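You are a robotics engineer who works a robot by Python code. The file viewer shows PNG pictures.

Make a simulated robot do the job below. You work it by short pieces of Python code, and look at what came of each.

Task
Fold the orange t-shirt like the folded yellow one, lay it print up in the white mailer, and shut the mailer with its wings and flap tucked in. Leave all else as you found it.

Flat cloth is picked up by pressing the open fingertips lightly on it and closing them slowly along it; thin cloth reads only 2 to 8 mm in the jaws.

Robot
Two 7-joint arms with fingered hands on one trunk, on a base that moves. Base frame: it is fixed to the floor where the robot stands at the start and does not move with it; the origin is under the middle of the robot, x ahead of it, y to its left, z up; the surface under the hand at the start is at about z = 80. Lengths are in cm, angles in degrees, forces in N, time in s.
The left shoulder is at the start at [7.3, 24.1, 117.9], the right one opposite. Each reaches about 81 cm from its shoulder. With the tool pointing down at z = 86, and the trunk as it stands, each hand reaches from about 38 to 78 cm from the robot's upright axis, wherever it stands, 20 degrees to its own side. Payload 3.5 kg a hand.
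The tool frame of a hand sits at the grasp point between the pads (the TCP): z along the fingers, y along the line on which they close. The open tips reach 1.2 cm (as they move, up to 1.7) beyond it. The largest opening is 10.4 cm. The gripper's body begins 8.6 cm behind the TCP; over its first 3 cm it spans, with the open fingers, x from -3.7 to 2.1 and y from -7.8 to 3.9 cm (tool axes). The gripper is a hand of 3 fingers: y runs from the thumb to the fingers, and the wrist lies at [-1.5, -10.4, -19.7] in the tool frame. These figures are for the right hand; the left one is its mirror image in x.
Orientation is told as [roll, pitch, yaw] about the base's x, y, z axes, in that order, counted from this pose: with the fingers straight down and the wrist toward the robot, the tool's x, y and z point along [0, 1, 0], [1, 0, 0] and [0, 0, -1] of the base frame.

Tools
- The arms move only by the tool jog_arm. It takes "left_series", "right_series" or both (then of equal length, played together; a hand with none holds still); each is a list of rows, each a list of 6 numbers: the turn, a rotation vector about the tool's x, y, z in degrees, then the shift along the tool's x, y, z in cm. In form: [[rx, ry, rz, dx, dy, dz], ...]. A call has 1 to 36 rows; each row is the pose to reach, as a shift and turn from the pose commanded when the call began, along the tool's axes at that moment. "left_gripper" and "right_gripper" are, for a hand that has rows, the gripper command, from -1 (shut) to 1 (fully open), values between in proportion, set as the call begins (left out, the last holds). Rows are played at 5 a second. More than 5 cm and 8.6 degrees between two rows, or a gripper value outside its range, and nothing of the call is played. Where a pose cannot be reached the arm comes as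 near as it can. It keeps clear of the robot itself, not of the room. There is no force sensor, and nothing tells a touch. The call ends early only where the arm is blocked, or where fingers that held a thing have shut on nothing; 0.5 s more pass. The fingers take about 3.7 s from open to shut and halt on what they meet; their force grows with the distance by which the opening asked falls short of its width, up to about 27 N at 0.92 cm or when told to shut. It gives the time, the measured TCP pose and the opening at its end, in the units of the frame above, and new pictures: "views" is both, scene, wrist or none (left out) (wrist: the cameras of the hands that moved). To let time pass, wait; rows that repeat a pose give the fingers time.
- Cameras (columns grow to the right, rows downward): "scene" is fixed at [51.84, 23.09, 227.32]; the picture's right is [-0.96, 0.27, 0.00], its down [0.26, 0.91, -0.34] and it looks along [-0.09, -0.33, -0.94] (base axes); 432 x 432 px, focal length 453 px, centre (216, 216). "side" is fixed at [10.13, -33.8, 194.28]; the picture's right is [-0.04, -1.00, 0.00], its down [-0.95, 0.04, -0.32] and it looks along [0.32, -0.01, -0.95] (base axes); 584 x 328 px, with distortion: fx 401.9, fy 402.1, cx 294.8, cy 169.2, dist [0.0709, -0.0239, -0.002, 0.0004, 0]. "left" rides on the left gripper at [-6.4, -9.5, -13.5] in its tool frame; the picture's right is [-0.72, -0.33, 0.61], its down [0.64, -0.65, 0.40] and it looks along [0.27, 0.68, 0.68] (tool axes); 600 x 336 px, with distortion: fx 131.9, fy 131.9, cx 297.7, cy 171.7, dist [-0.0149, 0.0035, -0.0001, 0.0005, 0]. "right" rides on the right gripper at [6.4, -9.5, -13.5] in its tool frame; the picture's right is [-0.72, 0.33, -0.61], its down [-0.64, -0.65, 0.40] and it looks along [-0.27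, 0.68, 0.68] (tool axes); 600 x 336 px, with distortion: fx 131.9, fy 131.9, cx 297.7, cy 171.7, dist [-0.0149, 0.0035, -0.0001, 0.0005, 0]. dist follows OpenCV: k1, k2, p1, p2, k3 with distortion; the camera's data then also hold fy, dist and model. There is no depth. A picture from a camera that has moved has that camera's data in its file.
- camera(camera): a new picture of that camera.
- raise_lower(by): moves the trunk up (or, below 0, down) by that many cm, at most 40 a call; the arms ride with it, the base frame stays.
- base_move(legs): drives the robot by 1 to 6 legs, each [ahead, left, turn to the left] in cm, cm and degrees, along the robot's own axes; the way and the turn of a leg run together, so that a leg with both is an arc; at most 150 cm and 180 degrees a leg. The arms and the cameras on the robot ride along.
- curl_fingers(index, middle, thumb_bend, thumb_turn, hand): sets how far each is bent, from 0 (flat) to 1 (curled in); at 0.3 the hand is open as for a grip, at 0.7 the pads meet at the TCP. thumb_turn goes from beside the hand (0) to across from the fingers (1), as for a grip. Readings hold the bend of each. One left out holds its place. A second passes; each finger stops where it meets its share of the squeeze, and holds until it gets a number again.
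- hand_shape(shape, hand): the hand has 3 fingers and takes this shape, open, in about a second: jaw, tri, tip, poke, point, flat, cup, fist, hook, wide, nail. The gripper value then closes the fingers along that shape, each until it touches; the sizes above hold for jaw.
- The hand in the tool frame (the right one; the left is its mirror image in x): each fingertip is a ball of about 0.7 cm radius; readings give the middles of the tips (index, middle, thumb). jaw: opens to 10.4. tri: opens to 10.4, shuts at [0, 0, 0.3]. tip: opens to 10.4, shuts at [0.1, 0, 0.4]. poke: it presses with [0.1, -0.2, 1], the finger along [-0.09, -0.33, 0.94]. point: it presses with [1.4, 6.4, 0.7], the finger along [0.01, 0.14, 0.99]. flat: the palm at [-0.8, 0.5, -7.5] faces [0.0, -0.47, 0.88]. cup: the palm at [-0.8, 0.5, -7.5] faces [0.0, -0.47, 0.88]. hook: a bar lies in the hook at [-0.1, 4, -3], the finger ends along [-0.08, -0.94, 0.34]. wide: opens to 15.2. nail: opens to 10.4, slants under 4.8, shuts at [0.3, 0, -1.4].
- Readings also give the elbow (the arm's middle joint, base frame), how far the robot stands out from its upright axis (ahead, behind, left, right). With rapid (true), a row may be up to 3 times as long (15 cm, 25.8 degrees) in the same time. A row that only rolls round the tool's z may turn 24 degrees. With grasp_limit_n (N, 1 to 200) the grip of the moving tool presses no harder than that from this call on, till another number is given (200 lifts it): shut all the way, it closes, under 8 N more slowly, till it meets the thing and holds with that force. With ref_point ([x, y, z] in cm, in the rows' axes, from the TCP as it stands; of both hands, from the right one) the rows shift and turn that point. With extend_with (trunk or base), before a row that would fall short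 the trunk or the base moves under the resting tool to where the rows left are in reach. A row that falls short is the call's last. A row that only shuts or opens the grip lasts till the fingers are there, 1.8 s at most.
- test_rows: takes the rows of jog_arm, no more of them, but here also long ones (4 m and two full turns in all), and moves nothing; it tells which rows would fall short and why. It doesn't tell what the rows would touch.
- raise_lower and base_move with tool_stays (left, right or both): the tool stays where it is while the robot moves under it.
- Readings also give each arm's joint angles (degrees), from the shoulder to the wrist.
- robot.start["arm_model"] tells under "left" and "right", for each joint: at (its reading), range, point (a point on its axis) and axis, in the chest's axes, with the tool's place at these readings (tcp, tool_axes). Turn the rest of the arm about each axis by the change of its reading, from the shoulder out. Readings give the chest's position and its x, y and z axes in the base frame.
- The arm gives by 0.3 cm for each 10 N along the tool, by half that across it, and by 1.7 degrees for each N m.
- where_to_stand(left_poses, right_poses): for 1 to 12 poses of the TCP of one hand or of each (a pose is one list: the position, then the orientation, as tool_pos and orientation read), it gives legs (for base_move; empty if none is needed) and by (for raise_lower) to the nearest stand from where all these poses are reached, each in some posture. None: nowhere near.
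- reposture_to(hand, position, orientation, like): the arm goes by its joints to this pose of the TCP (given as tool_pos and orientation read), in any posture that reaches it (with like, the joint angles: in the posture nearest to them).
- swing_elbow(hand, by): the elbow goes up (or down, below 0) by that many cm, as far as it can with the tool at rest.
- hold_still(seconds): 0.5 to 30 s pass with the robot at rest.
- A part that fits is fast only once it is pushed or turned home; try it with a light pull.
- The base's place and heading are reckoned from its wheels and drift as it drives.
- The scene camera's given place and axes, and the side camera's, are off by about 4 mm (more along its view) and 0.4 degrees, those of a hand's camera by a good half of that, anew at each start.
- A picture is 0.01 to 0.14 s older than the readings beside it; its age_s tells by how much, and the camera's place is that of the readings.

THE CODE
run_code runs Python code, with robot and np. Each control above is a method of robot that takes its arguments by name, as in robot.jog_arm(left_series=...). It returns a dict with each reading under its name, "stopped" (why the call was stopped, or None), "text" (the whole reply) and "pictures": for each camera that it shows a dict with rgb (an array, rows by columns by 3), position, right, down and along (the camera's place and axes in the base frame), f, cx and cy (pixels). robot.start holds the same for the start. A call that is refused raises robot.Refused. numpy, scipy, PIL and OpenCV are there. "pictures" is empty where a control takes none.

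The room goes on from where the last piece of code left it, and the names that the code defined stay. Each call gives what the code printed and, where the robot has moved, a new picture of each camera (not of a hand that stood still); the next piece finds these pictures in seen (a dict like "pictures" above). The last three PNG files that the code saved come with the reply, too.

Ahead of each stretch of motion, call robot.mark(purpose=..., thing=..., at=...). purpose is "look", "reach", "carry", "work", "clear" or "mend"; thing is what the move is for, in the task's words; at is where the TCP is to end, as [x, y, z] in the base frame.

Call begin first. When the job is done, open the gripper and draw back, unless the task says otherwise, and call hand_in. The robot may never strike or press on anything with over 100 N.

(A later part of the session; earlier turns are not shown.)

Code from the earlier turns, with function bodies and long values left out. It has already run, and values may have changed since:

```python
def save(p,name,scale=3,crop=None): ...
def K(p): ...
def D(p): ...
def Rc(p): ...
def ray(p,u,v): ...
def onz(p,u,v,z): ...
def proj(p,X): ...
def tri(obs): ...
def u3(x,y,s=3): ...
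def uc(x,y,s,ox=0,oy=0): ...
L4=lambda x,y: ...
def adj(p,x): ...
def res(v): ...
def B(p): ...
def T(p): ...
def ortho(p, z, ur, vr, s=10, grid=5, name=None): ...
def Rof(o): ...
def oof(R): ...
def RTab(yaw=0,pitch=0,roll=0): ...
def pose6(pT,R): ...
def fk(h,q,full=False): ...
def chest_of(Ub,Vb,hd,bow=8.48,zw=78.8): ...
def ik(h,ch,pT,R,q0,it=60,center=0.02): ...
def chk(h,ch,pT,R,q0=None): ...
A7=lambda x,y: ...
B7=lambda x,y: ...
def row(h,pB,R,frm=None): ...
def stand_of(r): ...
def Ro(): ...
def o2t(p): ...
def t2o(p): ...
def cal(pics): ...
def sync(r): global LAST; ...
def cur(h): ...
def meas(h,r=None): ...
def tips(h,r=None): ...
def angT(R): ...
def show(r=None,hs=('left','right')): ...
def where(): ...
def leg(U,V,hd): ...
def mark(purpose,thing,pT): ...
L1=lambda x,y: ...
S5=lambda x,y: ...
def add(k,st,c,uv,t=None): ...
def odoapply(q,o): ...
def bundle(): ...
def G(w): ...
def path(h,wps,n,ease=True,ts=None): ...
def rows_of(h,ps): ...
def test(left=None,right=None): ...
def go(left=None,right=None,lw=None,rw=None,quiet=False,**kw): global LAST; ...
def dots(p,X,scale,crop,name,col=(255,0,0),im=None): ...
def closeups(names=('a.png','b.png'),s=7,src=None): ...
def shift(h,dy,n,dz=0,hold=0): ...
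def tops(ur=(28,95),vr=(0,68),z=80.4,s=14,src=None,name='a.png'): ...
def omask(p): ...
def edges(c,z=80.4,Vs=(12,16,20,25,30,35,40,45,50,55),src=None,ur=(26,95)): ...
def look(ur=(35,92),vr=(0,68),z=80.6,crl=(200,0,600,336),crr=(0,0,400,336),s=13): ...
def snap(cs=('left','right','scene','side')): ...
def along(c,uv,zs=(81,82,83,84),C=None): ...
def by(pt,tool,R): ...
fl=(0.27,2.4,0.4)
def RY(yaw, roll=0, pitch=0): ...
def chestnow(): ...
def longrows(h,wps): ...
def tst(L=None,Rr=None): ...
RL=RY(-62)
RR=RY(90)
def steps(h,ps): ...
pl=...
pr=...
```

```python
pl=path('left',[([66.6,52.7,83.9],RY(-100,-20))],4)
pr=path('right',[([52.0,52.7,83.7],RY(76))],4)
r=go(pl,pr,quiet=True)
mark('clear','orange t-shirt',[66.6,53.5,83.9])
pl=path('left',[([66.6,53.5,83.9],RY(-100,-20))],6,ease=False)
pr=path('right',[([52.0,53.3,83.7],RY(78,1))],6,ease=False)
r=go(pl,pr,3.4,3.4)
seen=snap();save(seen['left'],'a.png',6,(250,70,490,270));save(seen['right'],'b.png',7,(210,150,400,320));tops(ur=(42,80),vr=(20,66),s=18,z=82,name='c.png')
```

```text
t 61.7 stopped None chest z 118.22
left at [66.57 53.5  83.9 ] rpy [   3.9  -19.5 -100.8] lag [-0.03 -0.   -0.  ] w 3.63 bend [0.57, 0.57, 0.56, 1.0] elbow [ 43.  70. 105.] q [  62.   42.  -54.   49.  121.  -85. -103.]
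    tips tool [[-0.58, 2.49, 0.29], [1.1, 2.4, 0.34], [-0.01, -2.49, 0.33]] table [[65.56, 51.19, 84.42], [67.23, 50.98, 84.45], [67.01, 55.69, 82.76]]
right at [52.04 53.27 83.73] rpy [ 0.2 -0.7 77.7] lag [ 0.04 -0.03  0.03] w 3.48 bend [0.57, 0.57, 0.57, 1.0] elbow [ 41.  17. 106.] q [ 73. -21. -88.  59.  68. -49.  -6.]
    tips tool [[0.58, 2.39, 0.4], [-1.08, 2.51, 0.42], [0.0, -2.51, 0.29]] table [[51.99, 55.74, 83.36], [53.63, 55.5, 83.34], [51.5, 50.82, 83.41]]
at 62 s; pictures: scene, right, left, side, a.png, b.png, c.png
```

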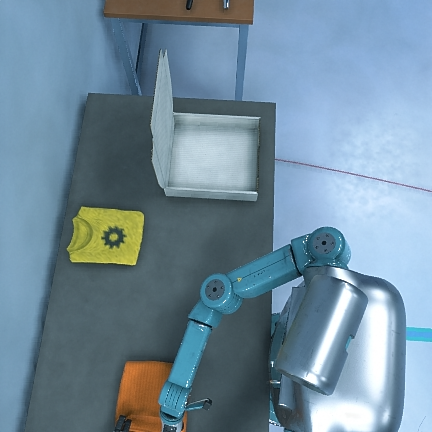

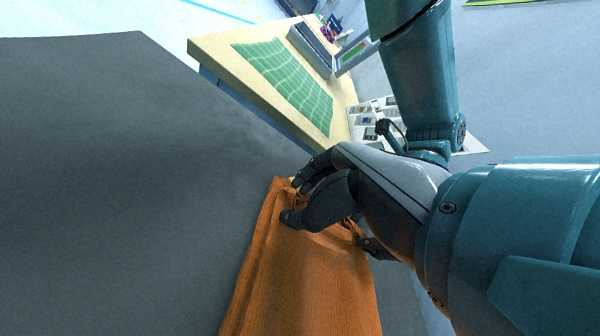

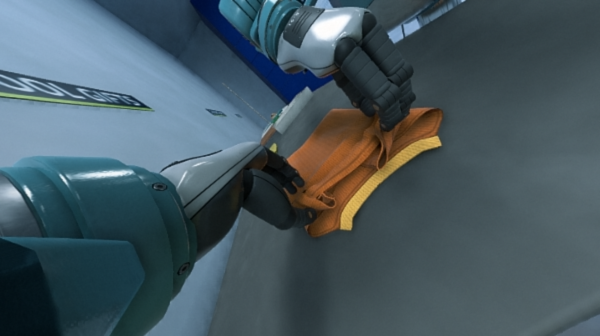

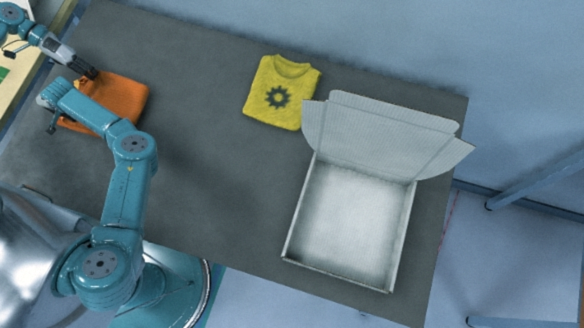

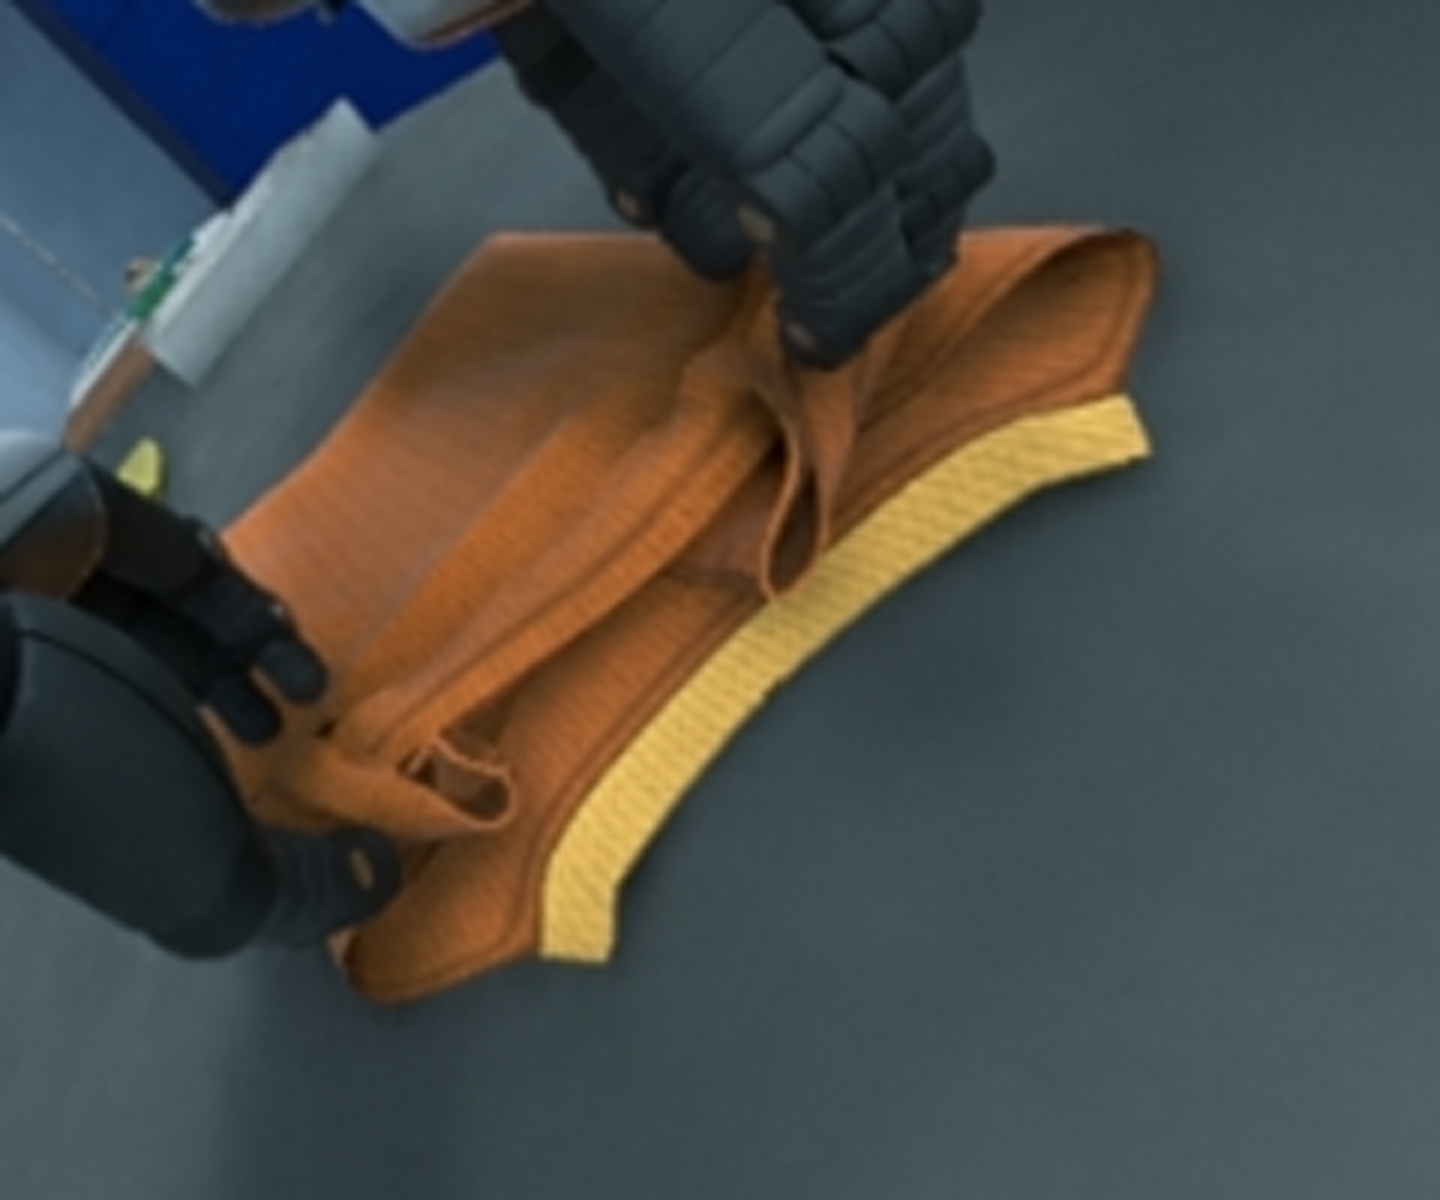

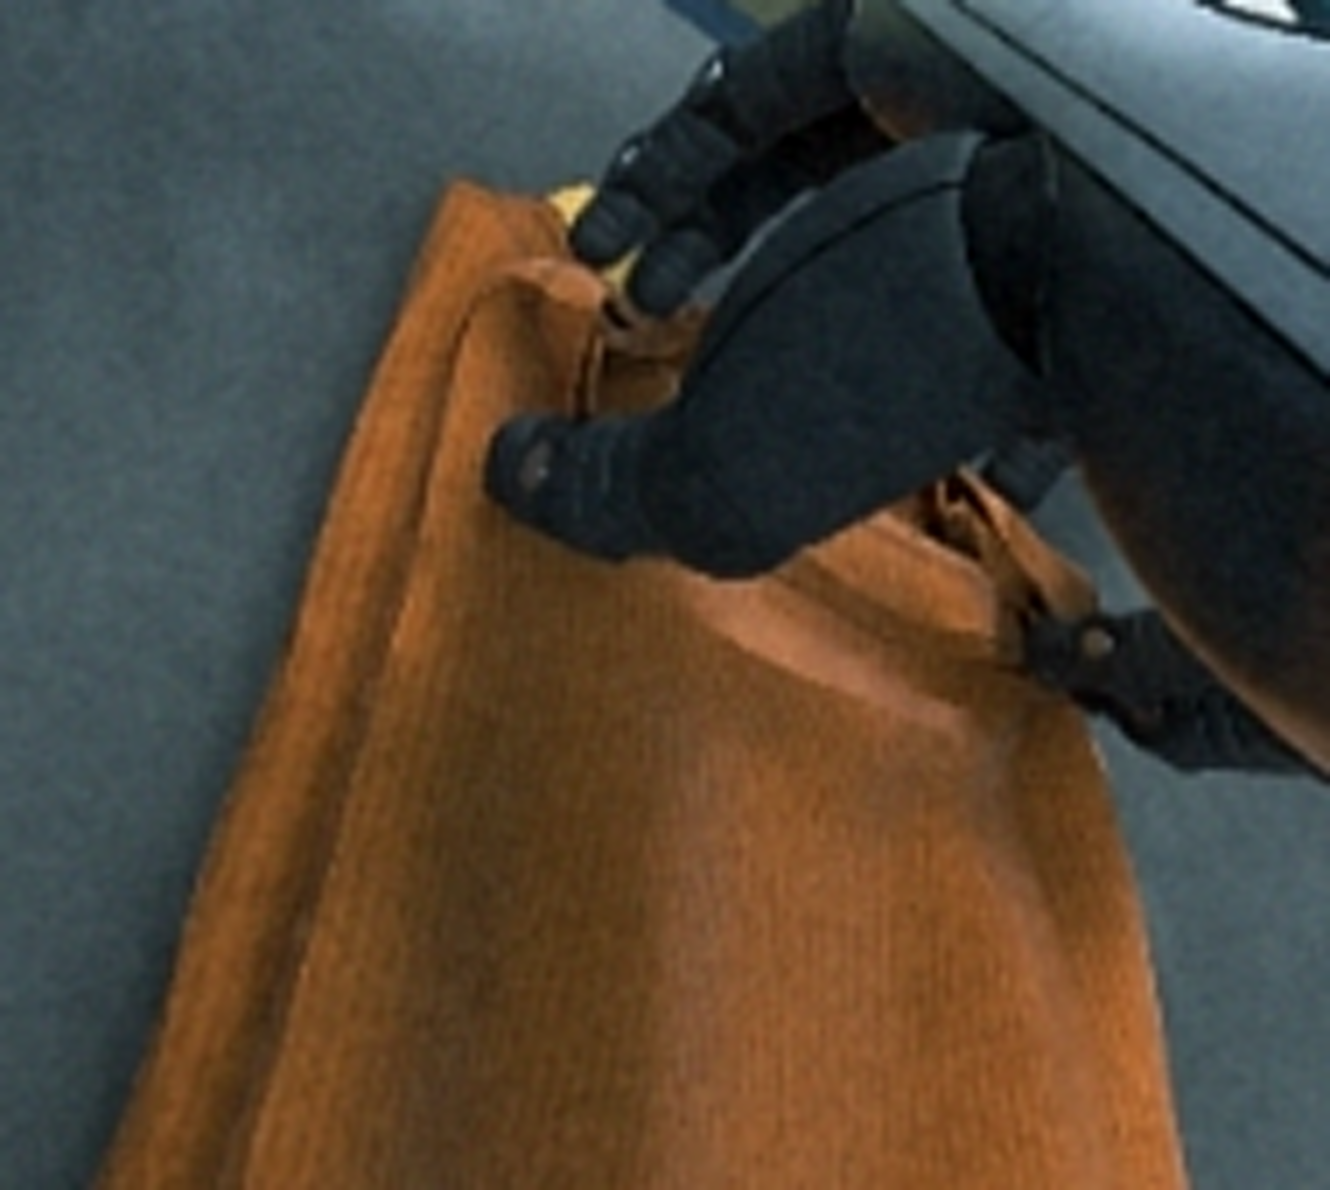

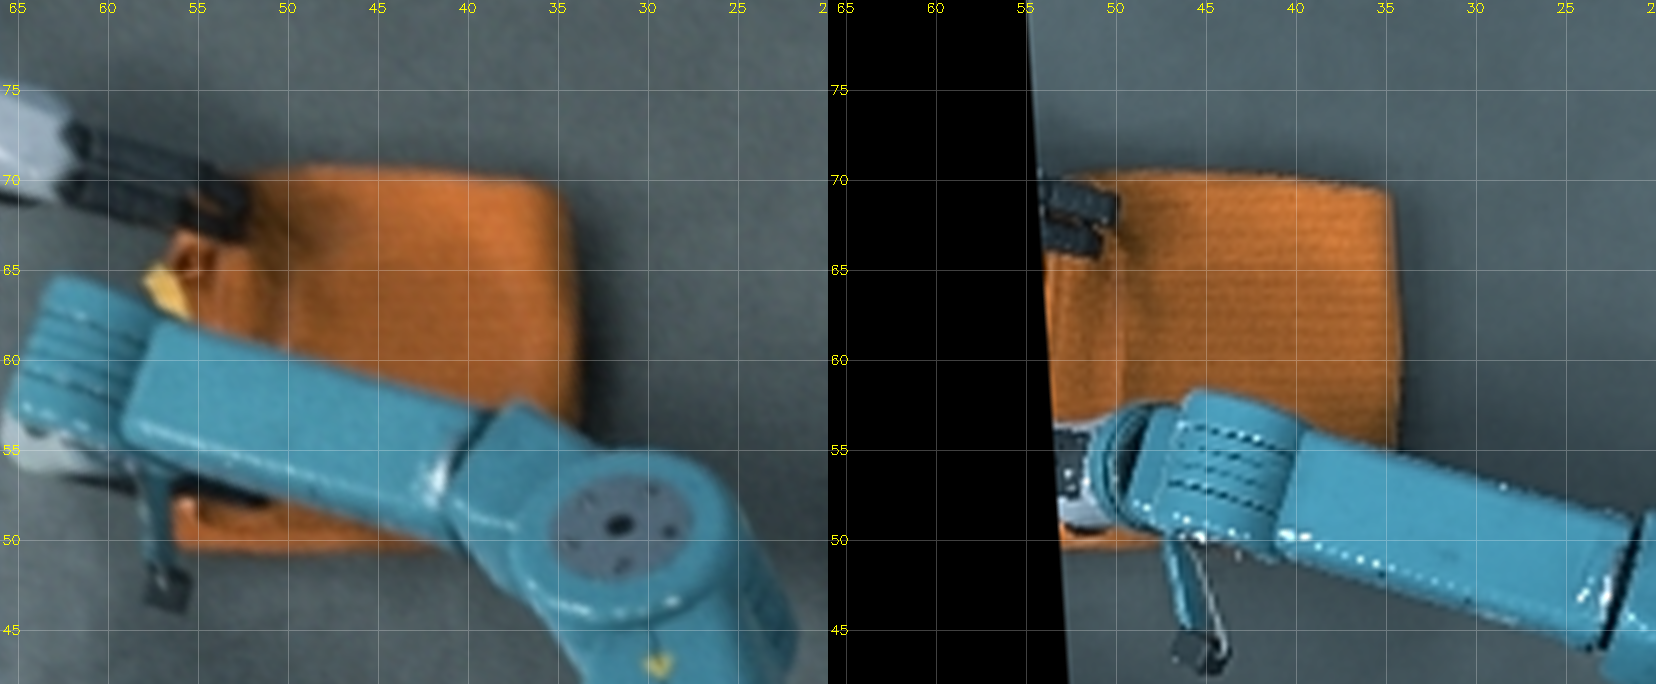

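```python
th=(0,-2.51,0.3)
pl=path('left',[by([66.9,49.9,83.9],fl,RY(-97,-9)),by([67.2,50.4,83.1],fl,RY(-94,0)),by([67.3,53.5,82.8],fl,RY(-92,6)),by([67.3,57,82.3],fl,RY(-90,10)),by([67.0,57.2,86],fl,RY(-85,12))],17,ts=[1,2,3.2,4.6,5.6])
pr=path('right',[by([52.0,50.3,83.2],th,RY(80,3)),by([52.4,51,83.0],th,RY(82,6)),by([52.6,53.8,82.8],th,RY(84,14)),by([52.6,57,82.3],th,RY(85,23)),by([52.6,57,86],th,RY(85,25))],17,ts=[1,2,3.2,4.6,5.6])
print(steps('left',pl),steps('right',pr))
if test(pl,pr):
    mark('work','orange t-shirt',pl[-1][0]);r=go(pl,pr)
    seen=snap();save(seen['left'],'a.png',5,(220,30,500,290));save(seen['right'],'b.png',6,(200,150,420,336));tops(ur=(42,80),vr=(20,66),s=18,z=82,name='c.png')
```

```text
(np.float64(1.26), np.float64(3.72)) (np.float64(1.23), np.float64(3.13))
['right hand would fall short: row 13 (row 13: joint 2 at its end (1 is at the shoulder); short by 0.6 cm and 2.0 degrees; another posture of the arm reaches the last pose; with extend_with the robot looks for a place from which the rows are in reach)']
at 62 s; pictures: scene, side
```

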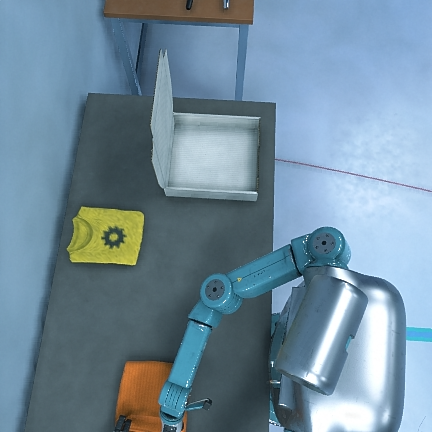

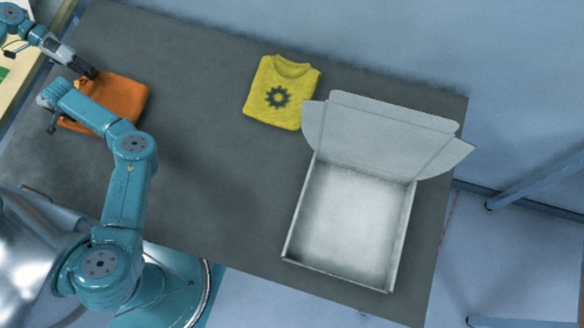

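```python
pr=path('right',[by([52.0,50.3,83.2],th,RY(80,3)),by([52.4,51,83.0],th,RY(82,8)),by([52.6,53.6,82.8],th,RY(84,17)),by([52.6,56.3,82.4],th,RY(85,27)),by([52.6,56.2,86],th,RY(85,27))],17,ts=[1,2,3.2,4.6,5.6])
if test(pl,pr):
    mark('work','orange t-shirt',pl[-1][0]);r=go(pl,pr)
    seen=snap();save(seen['left'],'a.png',5,(220,30,500,290));save(seen['right'],'b.png',6,(200,150,420,336));tops(ur=(42,80),vr=(20,66),s=18,z=82,name='c.png')
```

```text
['every row is in reach']
t 65.5 stopped None chest z 118.16
left at [66.48 59.37 86.93] rpy [  1.4  12.  -84.9] lag [-0.04 -0.06  0.05] w 3.36 bend [0.57, 0.57, 0.57, 1.0] elbow [ 41.  75. 110.] q [ 72.  55. -67.  77.  97. -74. -63.]
    tips tool [[-0.49, 2.33, 0.34], [1.1, 2.4, 0.34], [-0.01, -2.49, 0.33]] table [[66.2, 57.13, 86.1], [67.79, 57.19, 86.12], [66.26, 61.86, 87.12]]
right at [52.89 58.3  87.37] rpy [  2.4 -26.9  84.3] lag [ 0.08  0.01 -0.03] w 3.48 bend [0.57, 0.57, 0.57, 1.0] elbow [ 40.  16. 104.] q [ 68. -18. -85.  55.  97. -28. -42.]
    tips tool [[0.58, 2.39, 0.4], [-1.08, 2.51, 0.42], [0.0, -2.51, 0.29]] table [[52.53, 60.65, 88.12], [54.2, 60.63, 88.09], [52.67, 56.2, 85.98]]
at 66 s; pictures: scene, right, left, side, a.png, b.png, c.png
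```

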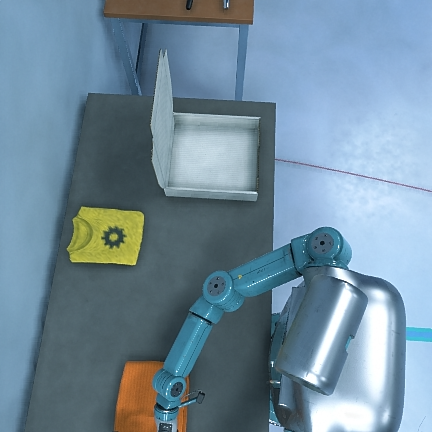

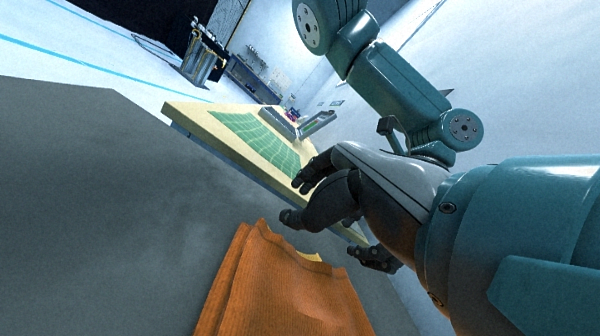

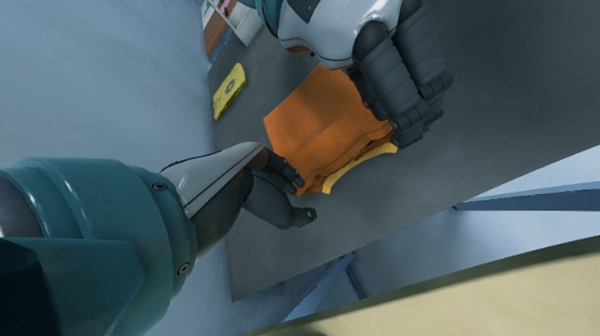

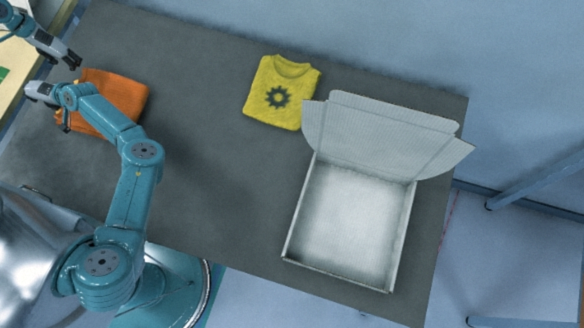

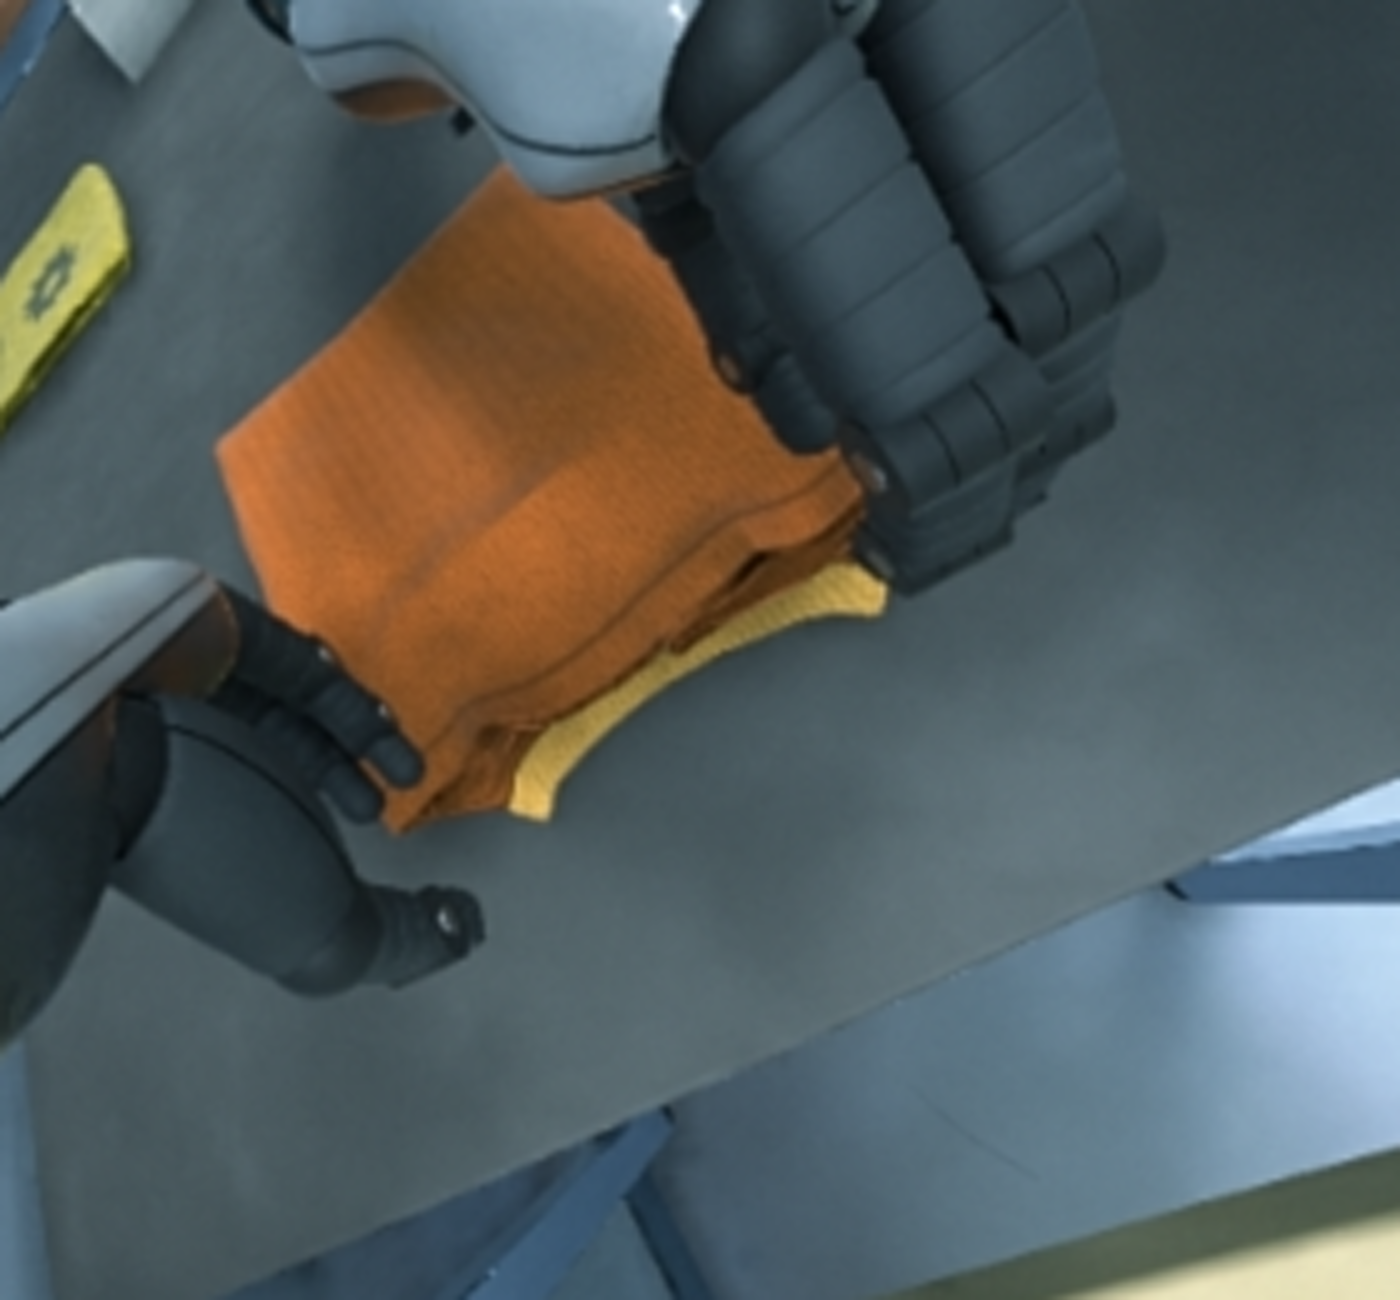

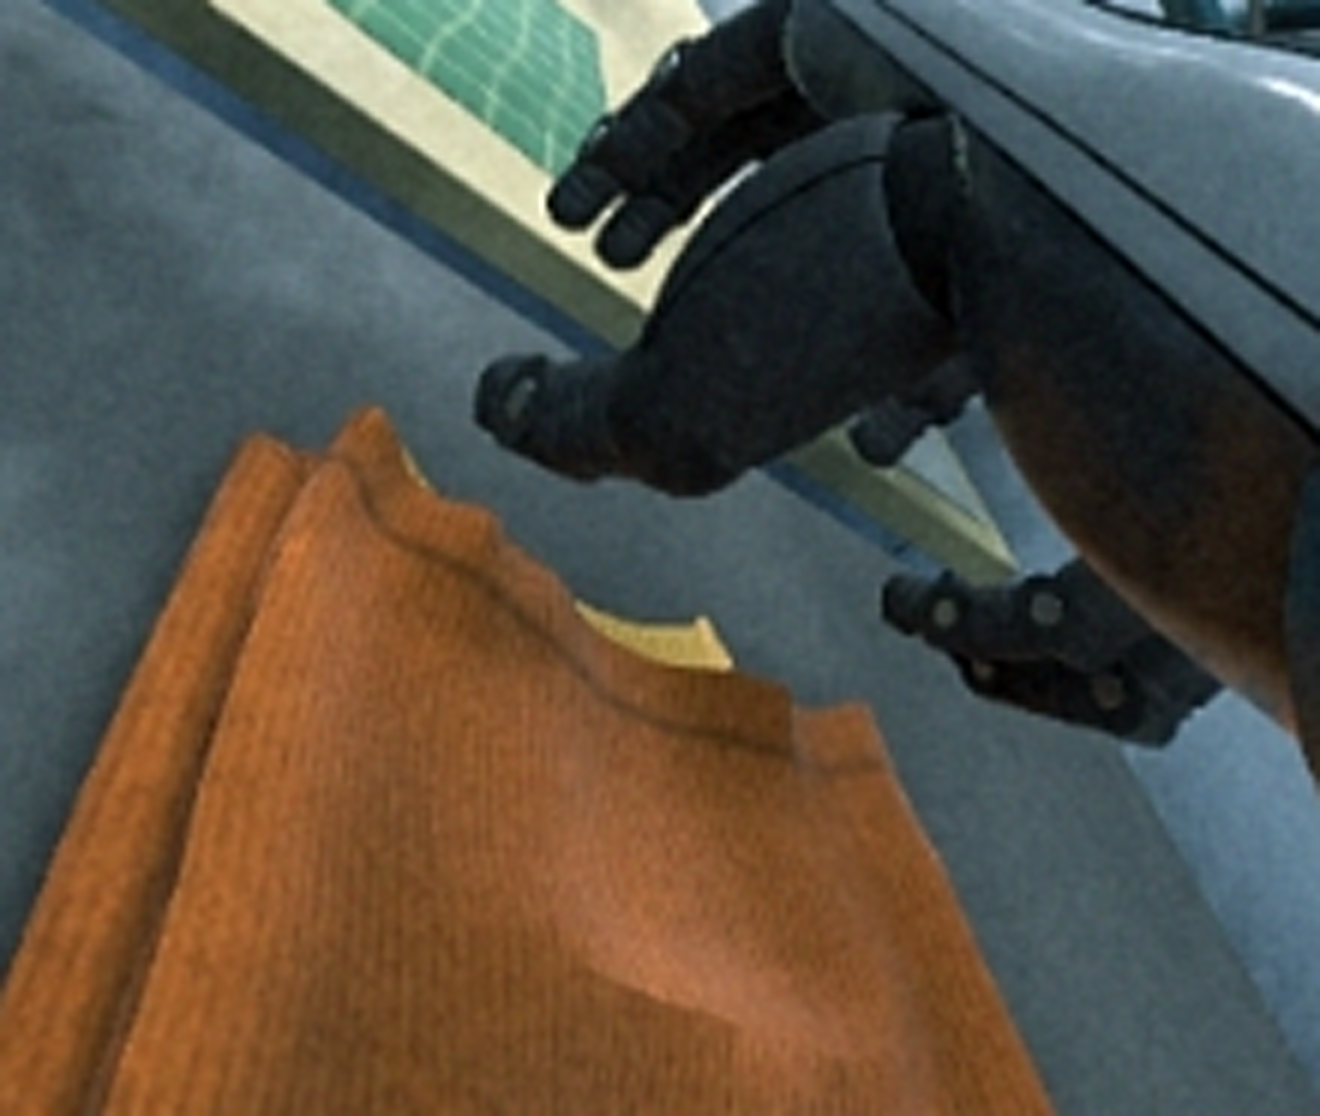

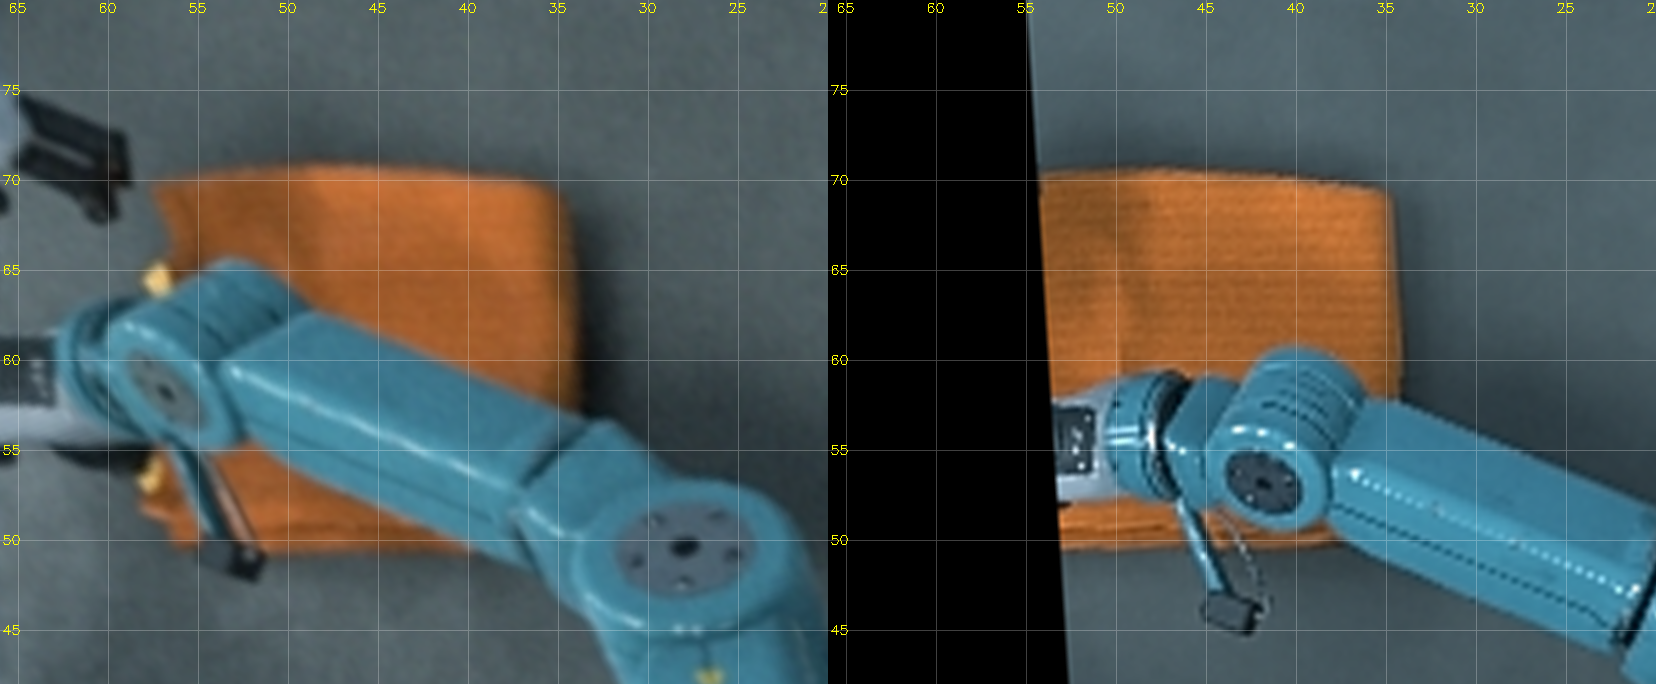

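```python
RLp=RY(52,7);RRp=RY(82,8)
pl=path('left',[([63.5,59,89.5],RY(-62,8)),([57,53.5,90.5],RY(-18,4)),([53.6,43,89.5],RY(26,5)),([53.2,35.7,87],RLp)],28,ts=[1,2.1,3.2,4.2])
pr=path('right',[([54.5,49,89.5],RY(84,20)),([61.5,39.5,89.5],RY(83,12)),([66.3,35.7,88.2],RY(82,9)),([67,35.5,87],RRp)],28,ts=[1,2.1,3.2,4.2])
print(steps('left',pl),steps('right',pr));test(pl,pr)
def body(h,p,R):
    s=1 if h=='right' else -1
    pts=[(0,0,0.4),(0,3,-3),(0,3,-7),(0,-4.5,-3),(0,-3,-10),(-1*s,-7,-15),(-1.5*s,-10.4,-19.7),(6.4*s,-9.5,-13.5)];rad=[1.2,1.8,2.5,1.8,3.5,4,5,2.5]
    return np.array([p+T(R@np.array(x)) for x in pts]),np.array(rad)
def gap(pl,pr):
    g=[]
    for a,b in zip(pl,pr):
        A,ra=body('left',*a);Bb,rb=body('right',*b);g.append((np.linalg.norm(A[:,None]-Bb[None],axis=2)-ra[:,None]-rb[None]).min())
    return np.round(g,1)
print(gap(pl,pr))
ch=chestnow()
print('carry from here')
for pT,R in (([53,33,100],RY(52)),([47,33,111],RY(10,0,-15)),([44,37,111],RY(-35,0,-20))): chk('left',ch,pT,R)
for pT,R in (([66,33,100],RY(82)),([57,23,111],RY(40,0,-15)),([44,23,111],RY(-5,0,-20))): chk('right',ch,pT,R)
for st in [(-4,-36,0),(0,-36,0)]:
    ch=chest_of(*st);print(st)
    for U,z,pit in((38,111,-20),(36,104,-10),(46,100,-5),(56,84,0)):
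        chk('left',ch,[U,-29.3,z],RY(-38,0,pit));chk('right',ch,[U,-43.1,z],RY(-8,0,pit))
```

```text
(np.float64(2.03), np.float64(8.09)) (np.float64(2.19), np.float64(1.51))
['every row is in reach']
[7.2 7.4 7.3 7.2 7.1 7.1 6.9 6.8 6.5 6.  5.7 5.7 6.  6.3 6.5 6.7 6.9 7.1 7.2 7.2 6.6 5.4 4.4 3.7 3.1 2.7 2.5 2.4]
carry from here
left [53, 33, 100] err 12.77 margin 0 [  35.  -23.  -29.  111.  -79. -115.   36.] elbow [33. 39. 95.]
left [47, 33, 111] err 13.72 margin 0 [  40.  -23.  -46.  139.  -80. -115.  -11.] elbow [34. 39. 96.]
left [44, 37, 111] err 9.63 margin 0 [122.  42. -75. 144.  71. -94.  87.] elbow [ 44.  69. 128.]
right [66, 33, 100] err 0.00 margin 19 [ 80.  -4. -47.  58.  72. -85. -38.] elbow [ 44.   7. 110.]
right [57, 23, 111] err 0.00 margin 21 [ 83.  25. -51. 123.  56. -92.  31.] elbow [ 42.  -7. 112.]
right [44, 23, 111] err 11.76 margin 0 [  33.  -23.  -51.  144.  -67. -115.  -16.] elbow [29. 18. 94.]
(-4, -36, 0)
left [38, -29.3, 111] err 0.00 margin 2 [ 93.  36. -61. 142.  56. -94.  54.] elbow [ 30.   4. 117.]
right [38, -43.1, 111] err 6.89 margin 0 [  42.  -23.  -35.  140.  -54. -115.   -3.] elbow [ 21. -47.  96.]
left [36, -29.3, 104] err 0.00 margin 1 [ 80.  36. -61. 143.  53. -94.  53.] elbow [ 29.   4. 111.]
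right [36, -43.1, 104] err 5.36 margin 0 [  28.  -23.  -36.  140.  -53. -115.   -1.] elbow [ 15. -47.  93.]
left [46, -29.3, 100] err 0.00 margin 24 [ 64.  27. -46. 119.  47. -91.  26.] elbow [ 28.  -0. 104.]
right [46, -43.1, 100] err 0.20 margin 0 [  39.  -18.  -24.  119.  -28. -115.   16.] elbow [ 21. -50.  95.]
left [56, -29.3, 84] err 0.00 margin 38 [ 53.  15. -43.  80.  39. -69.   1.] elbow [26. -6. 98.]
right [56, -43.1, 84] err 0.00 margin 19 [ 42.  -4. -28.  84.  -9. -85.  35.] elbow [ 23. -56.  94.]
(0, -36, 0)
left [38, -29.3, 111] err 2.96 margin 0 [104.  38. -67. 144.  61. -93.  65.] elbow [ 33.   4. 121.]
right [38, -43.1, 111] err 9.71 margin 0 [  38.  -23.  -43.  144.  -66. -115.  -11.] elbow [ 23. -46.  95.]
left [36, -29.3, 104] err 4.03 margin 0 [ 89.  37. -68. 144.  56. -94.  65.] elbow [ 33.   4. 115.]
right [36, -43.1, 104] err 6.72 margin 0 [  22.  -23.  -44.  144.  -63. -115.   -5.] elbow [ 16. -46.  92.]
left [46, -29.3, 100] err 0.00 margin 16 [ 65.  30. -50. 128.  48. -93.  34.] elbow [ 31.   1. 104.]
right [46, -43.1, 100] err 0.78 margin 0 [  32.  -23.  -26.  127.  -38. -115.    9.] elbow [ 21. -47.  94.]
left [56, -29.3, 84] err 0.00 margin 42 [ 48.  19. -43.  92.  37. -72.   6.] elbow [28. -4. 97.]
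right [56, -43.1, 84] err 0.00 margin 19 [ 35.  -4. -28.  95. -13. -90.  34.] elbow [ 24. -56.  92.]
at 66 s; pictures: scene, side
```

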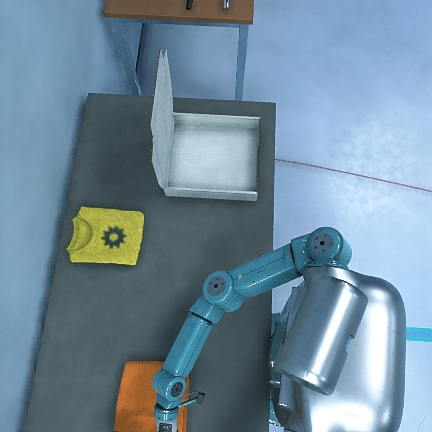

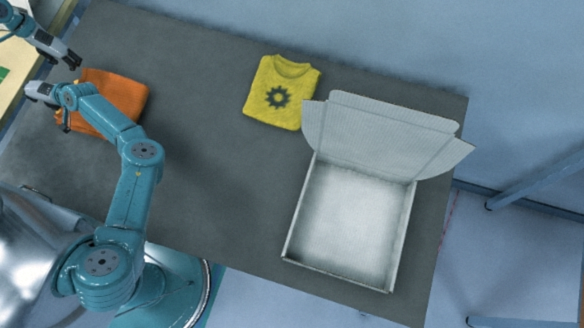

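```python
mark('reach','orange t-shirt',[67,35.5,82]);r=go(pl,pr,3.2,3.2)
seen=snap();save(seen['left'],'a.png',5,(220,60,500,336));save(seen['right'],'b.png',5,(110,40,390,300));tops(ur=(42,80),vr=(20,66),s=18,z=82,name='c.png')
```

```text
t 71.6 stopped None chest z 118.18
left at [53.2  35.64 86.95] rpy [ 4.4 -5.3 51.7] lag [-0.   -0.06 -0.05] w 3.27 bend [0.58, 0.58, 0.57, 1.0] elbow [ 50.  52. 115.] q [  94.    8. -109.  106.   68. -113.  156.]
    tips tool [[-0.59, 2.38, 0.36], [1.06, 2.37, 0.4], [0.06, -2.4, 0.25]] table [[55.13, 37.18, 86.77], [53.82, 38.19, 86.85], [51.66, 33.83, 86.48]]
right at [67.01 35.53 87.05] rpy [ 1.  -8.3 82.2] lag [0.01 0.03 0.05] w 3.3 bend [0.58, 0.58, 0.57, 1.0] elbow [ 44.   7. 109.] q [ 80.  -2. -80.  44. 107. -54. -57.]
    tips tool [[0.54, 2.33, 0.44], [-1.1, 2.3, 0.34], [0.0, -2.4, 0.22]] table [[66.79, 37.95, 86.96], [68.41, 37.68, 87.03], [66.69, 33.21, 86.49]]
at 72 s; pictures: scene, right, left, side, a.png, b.png, c.png
```

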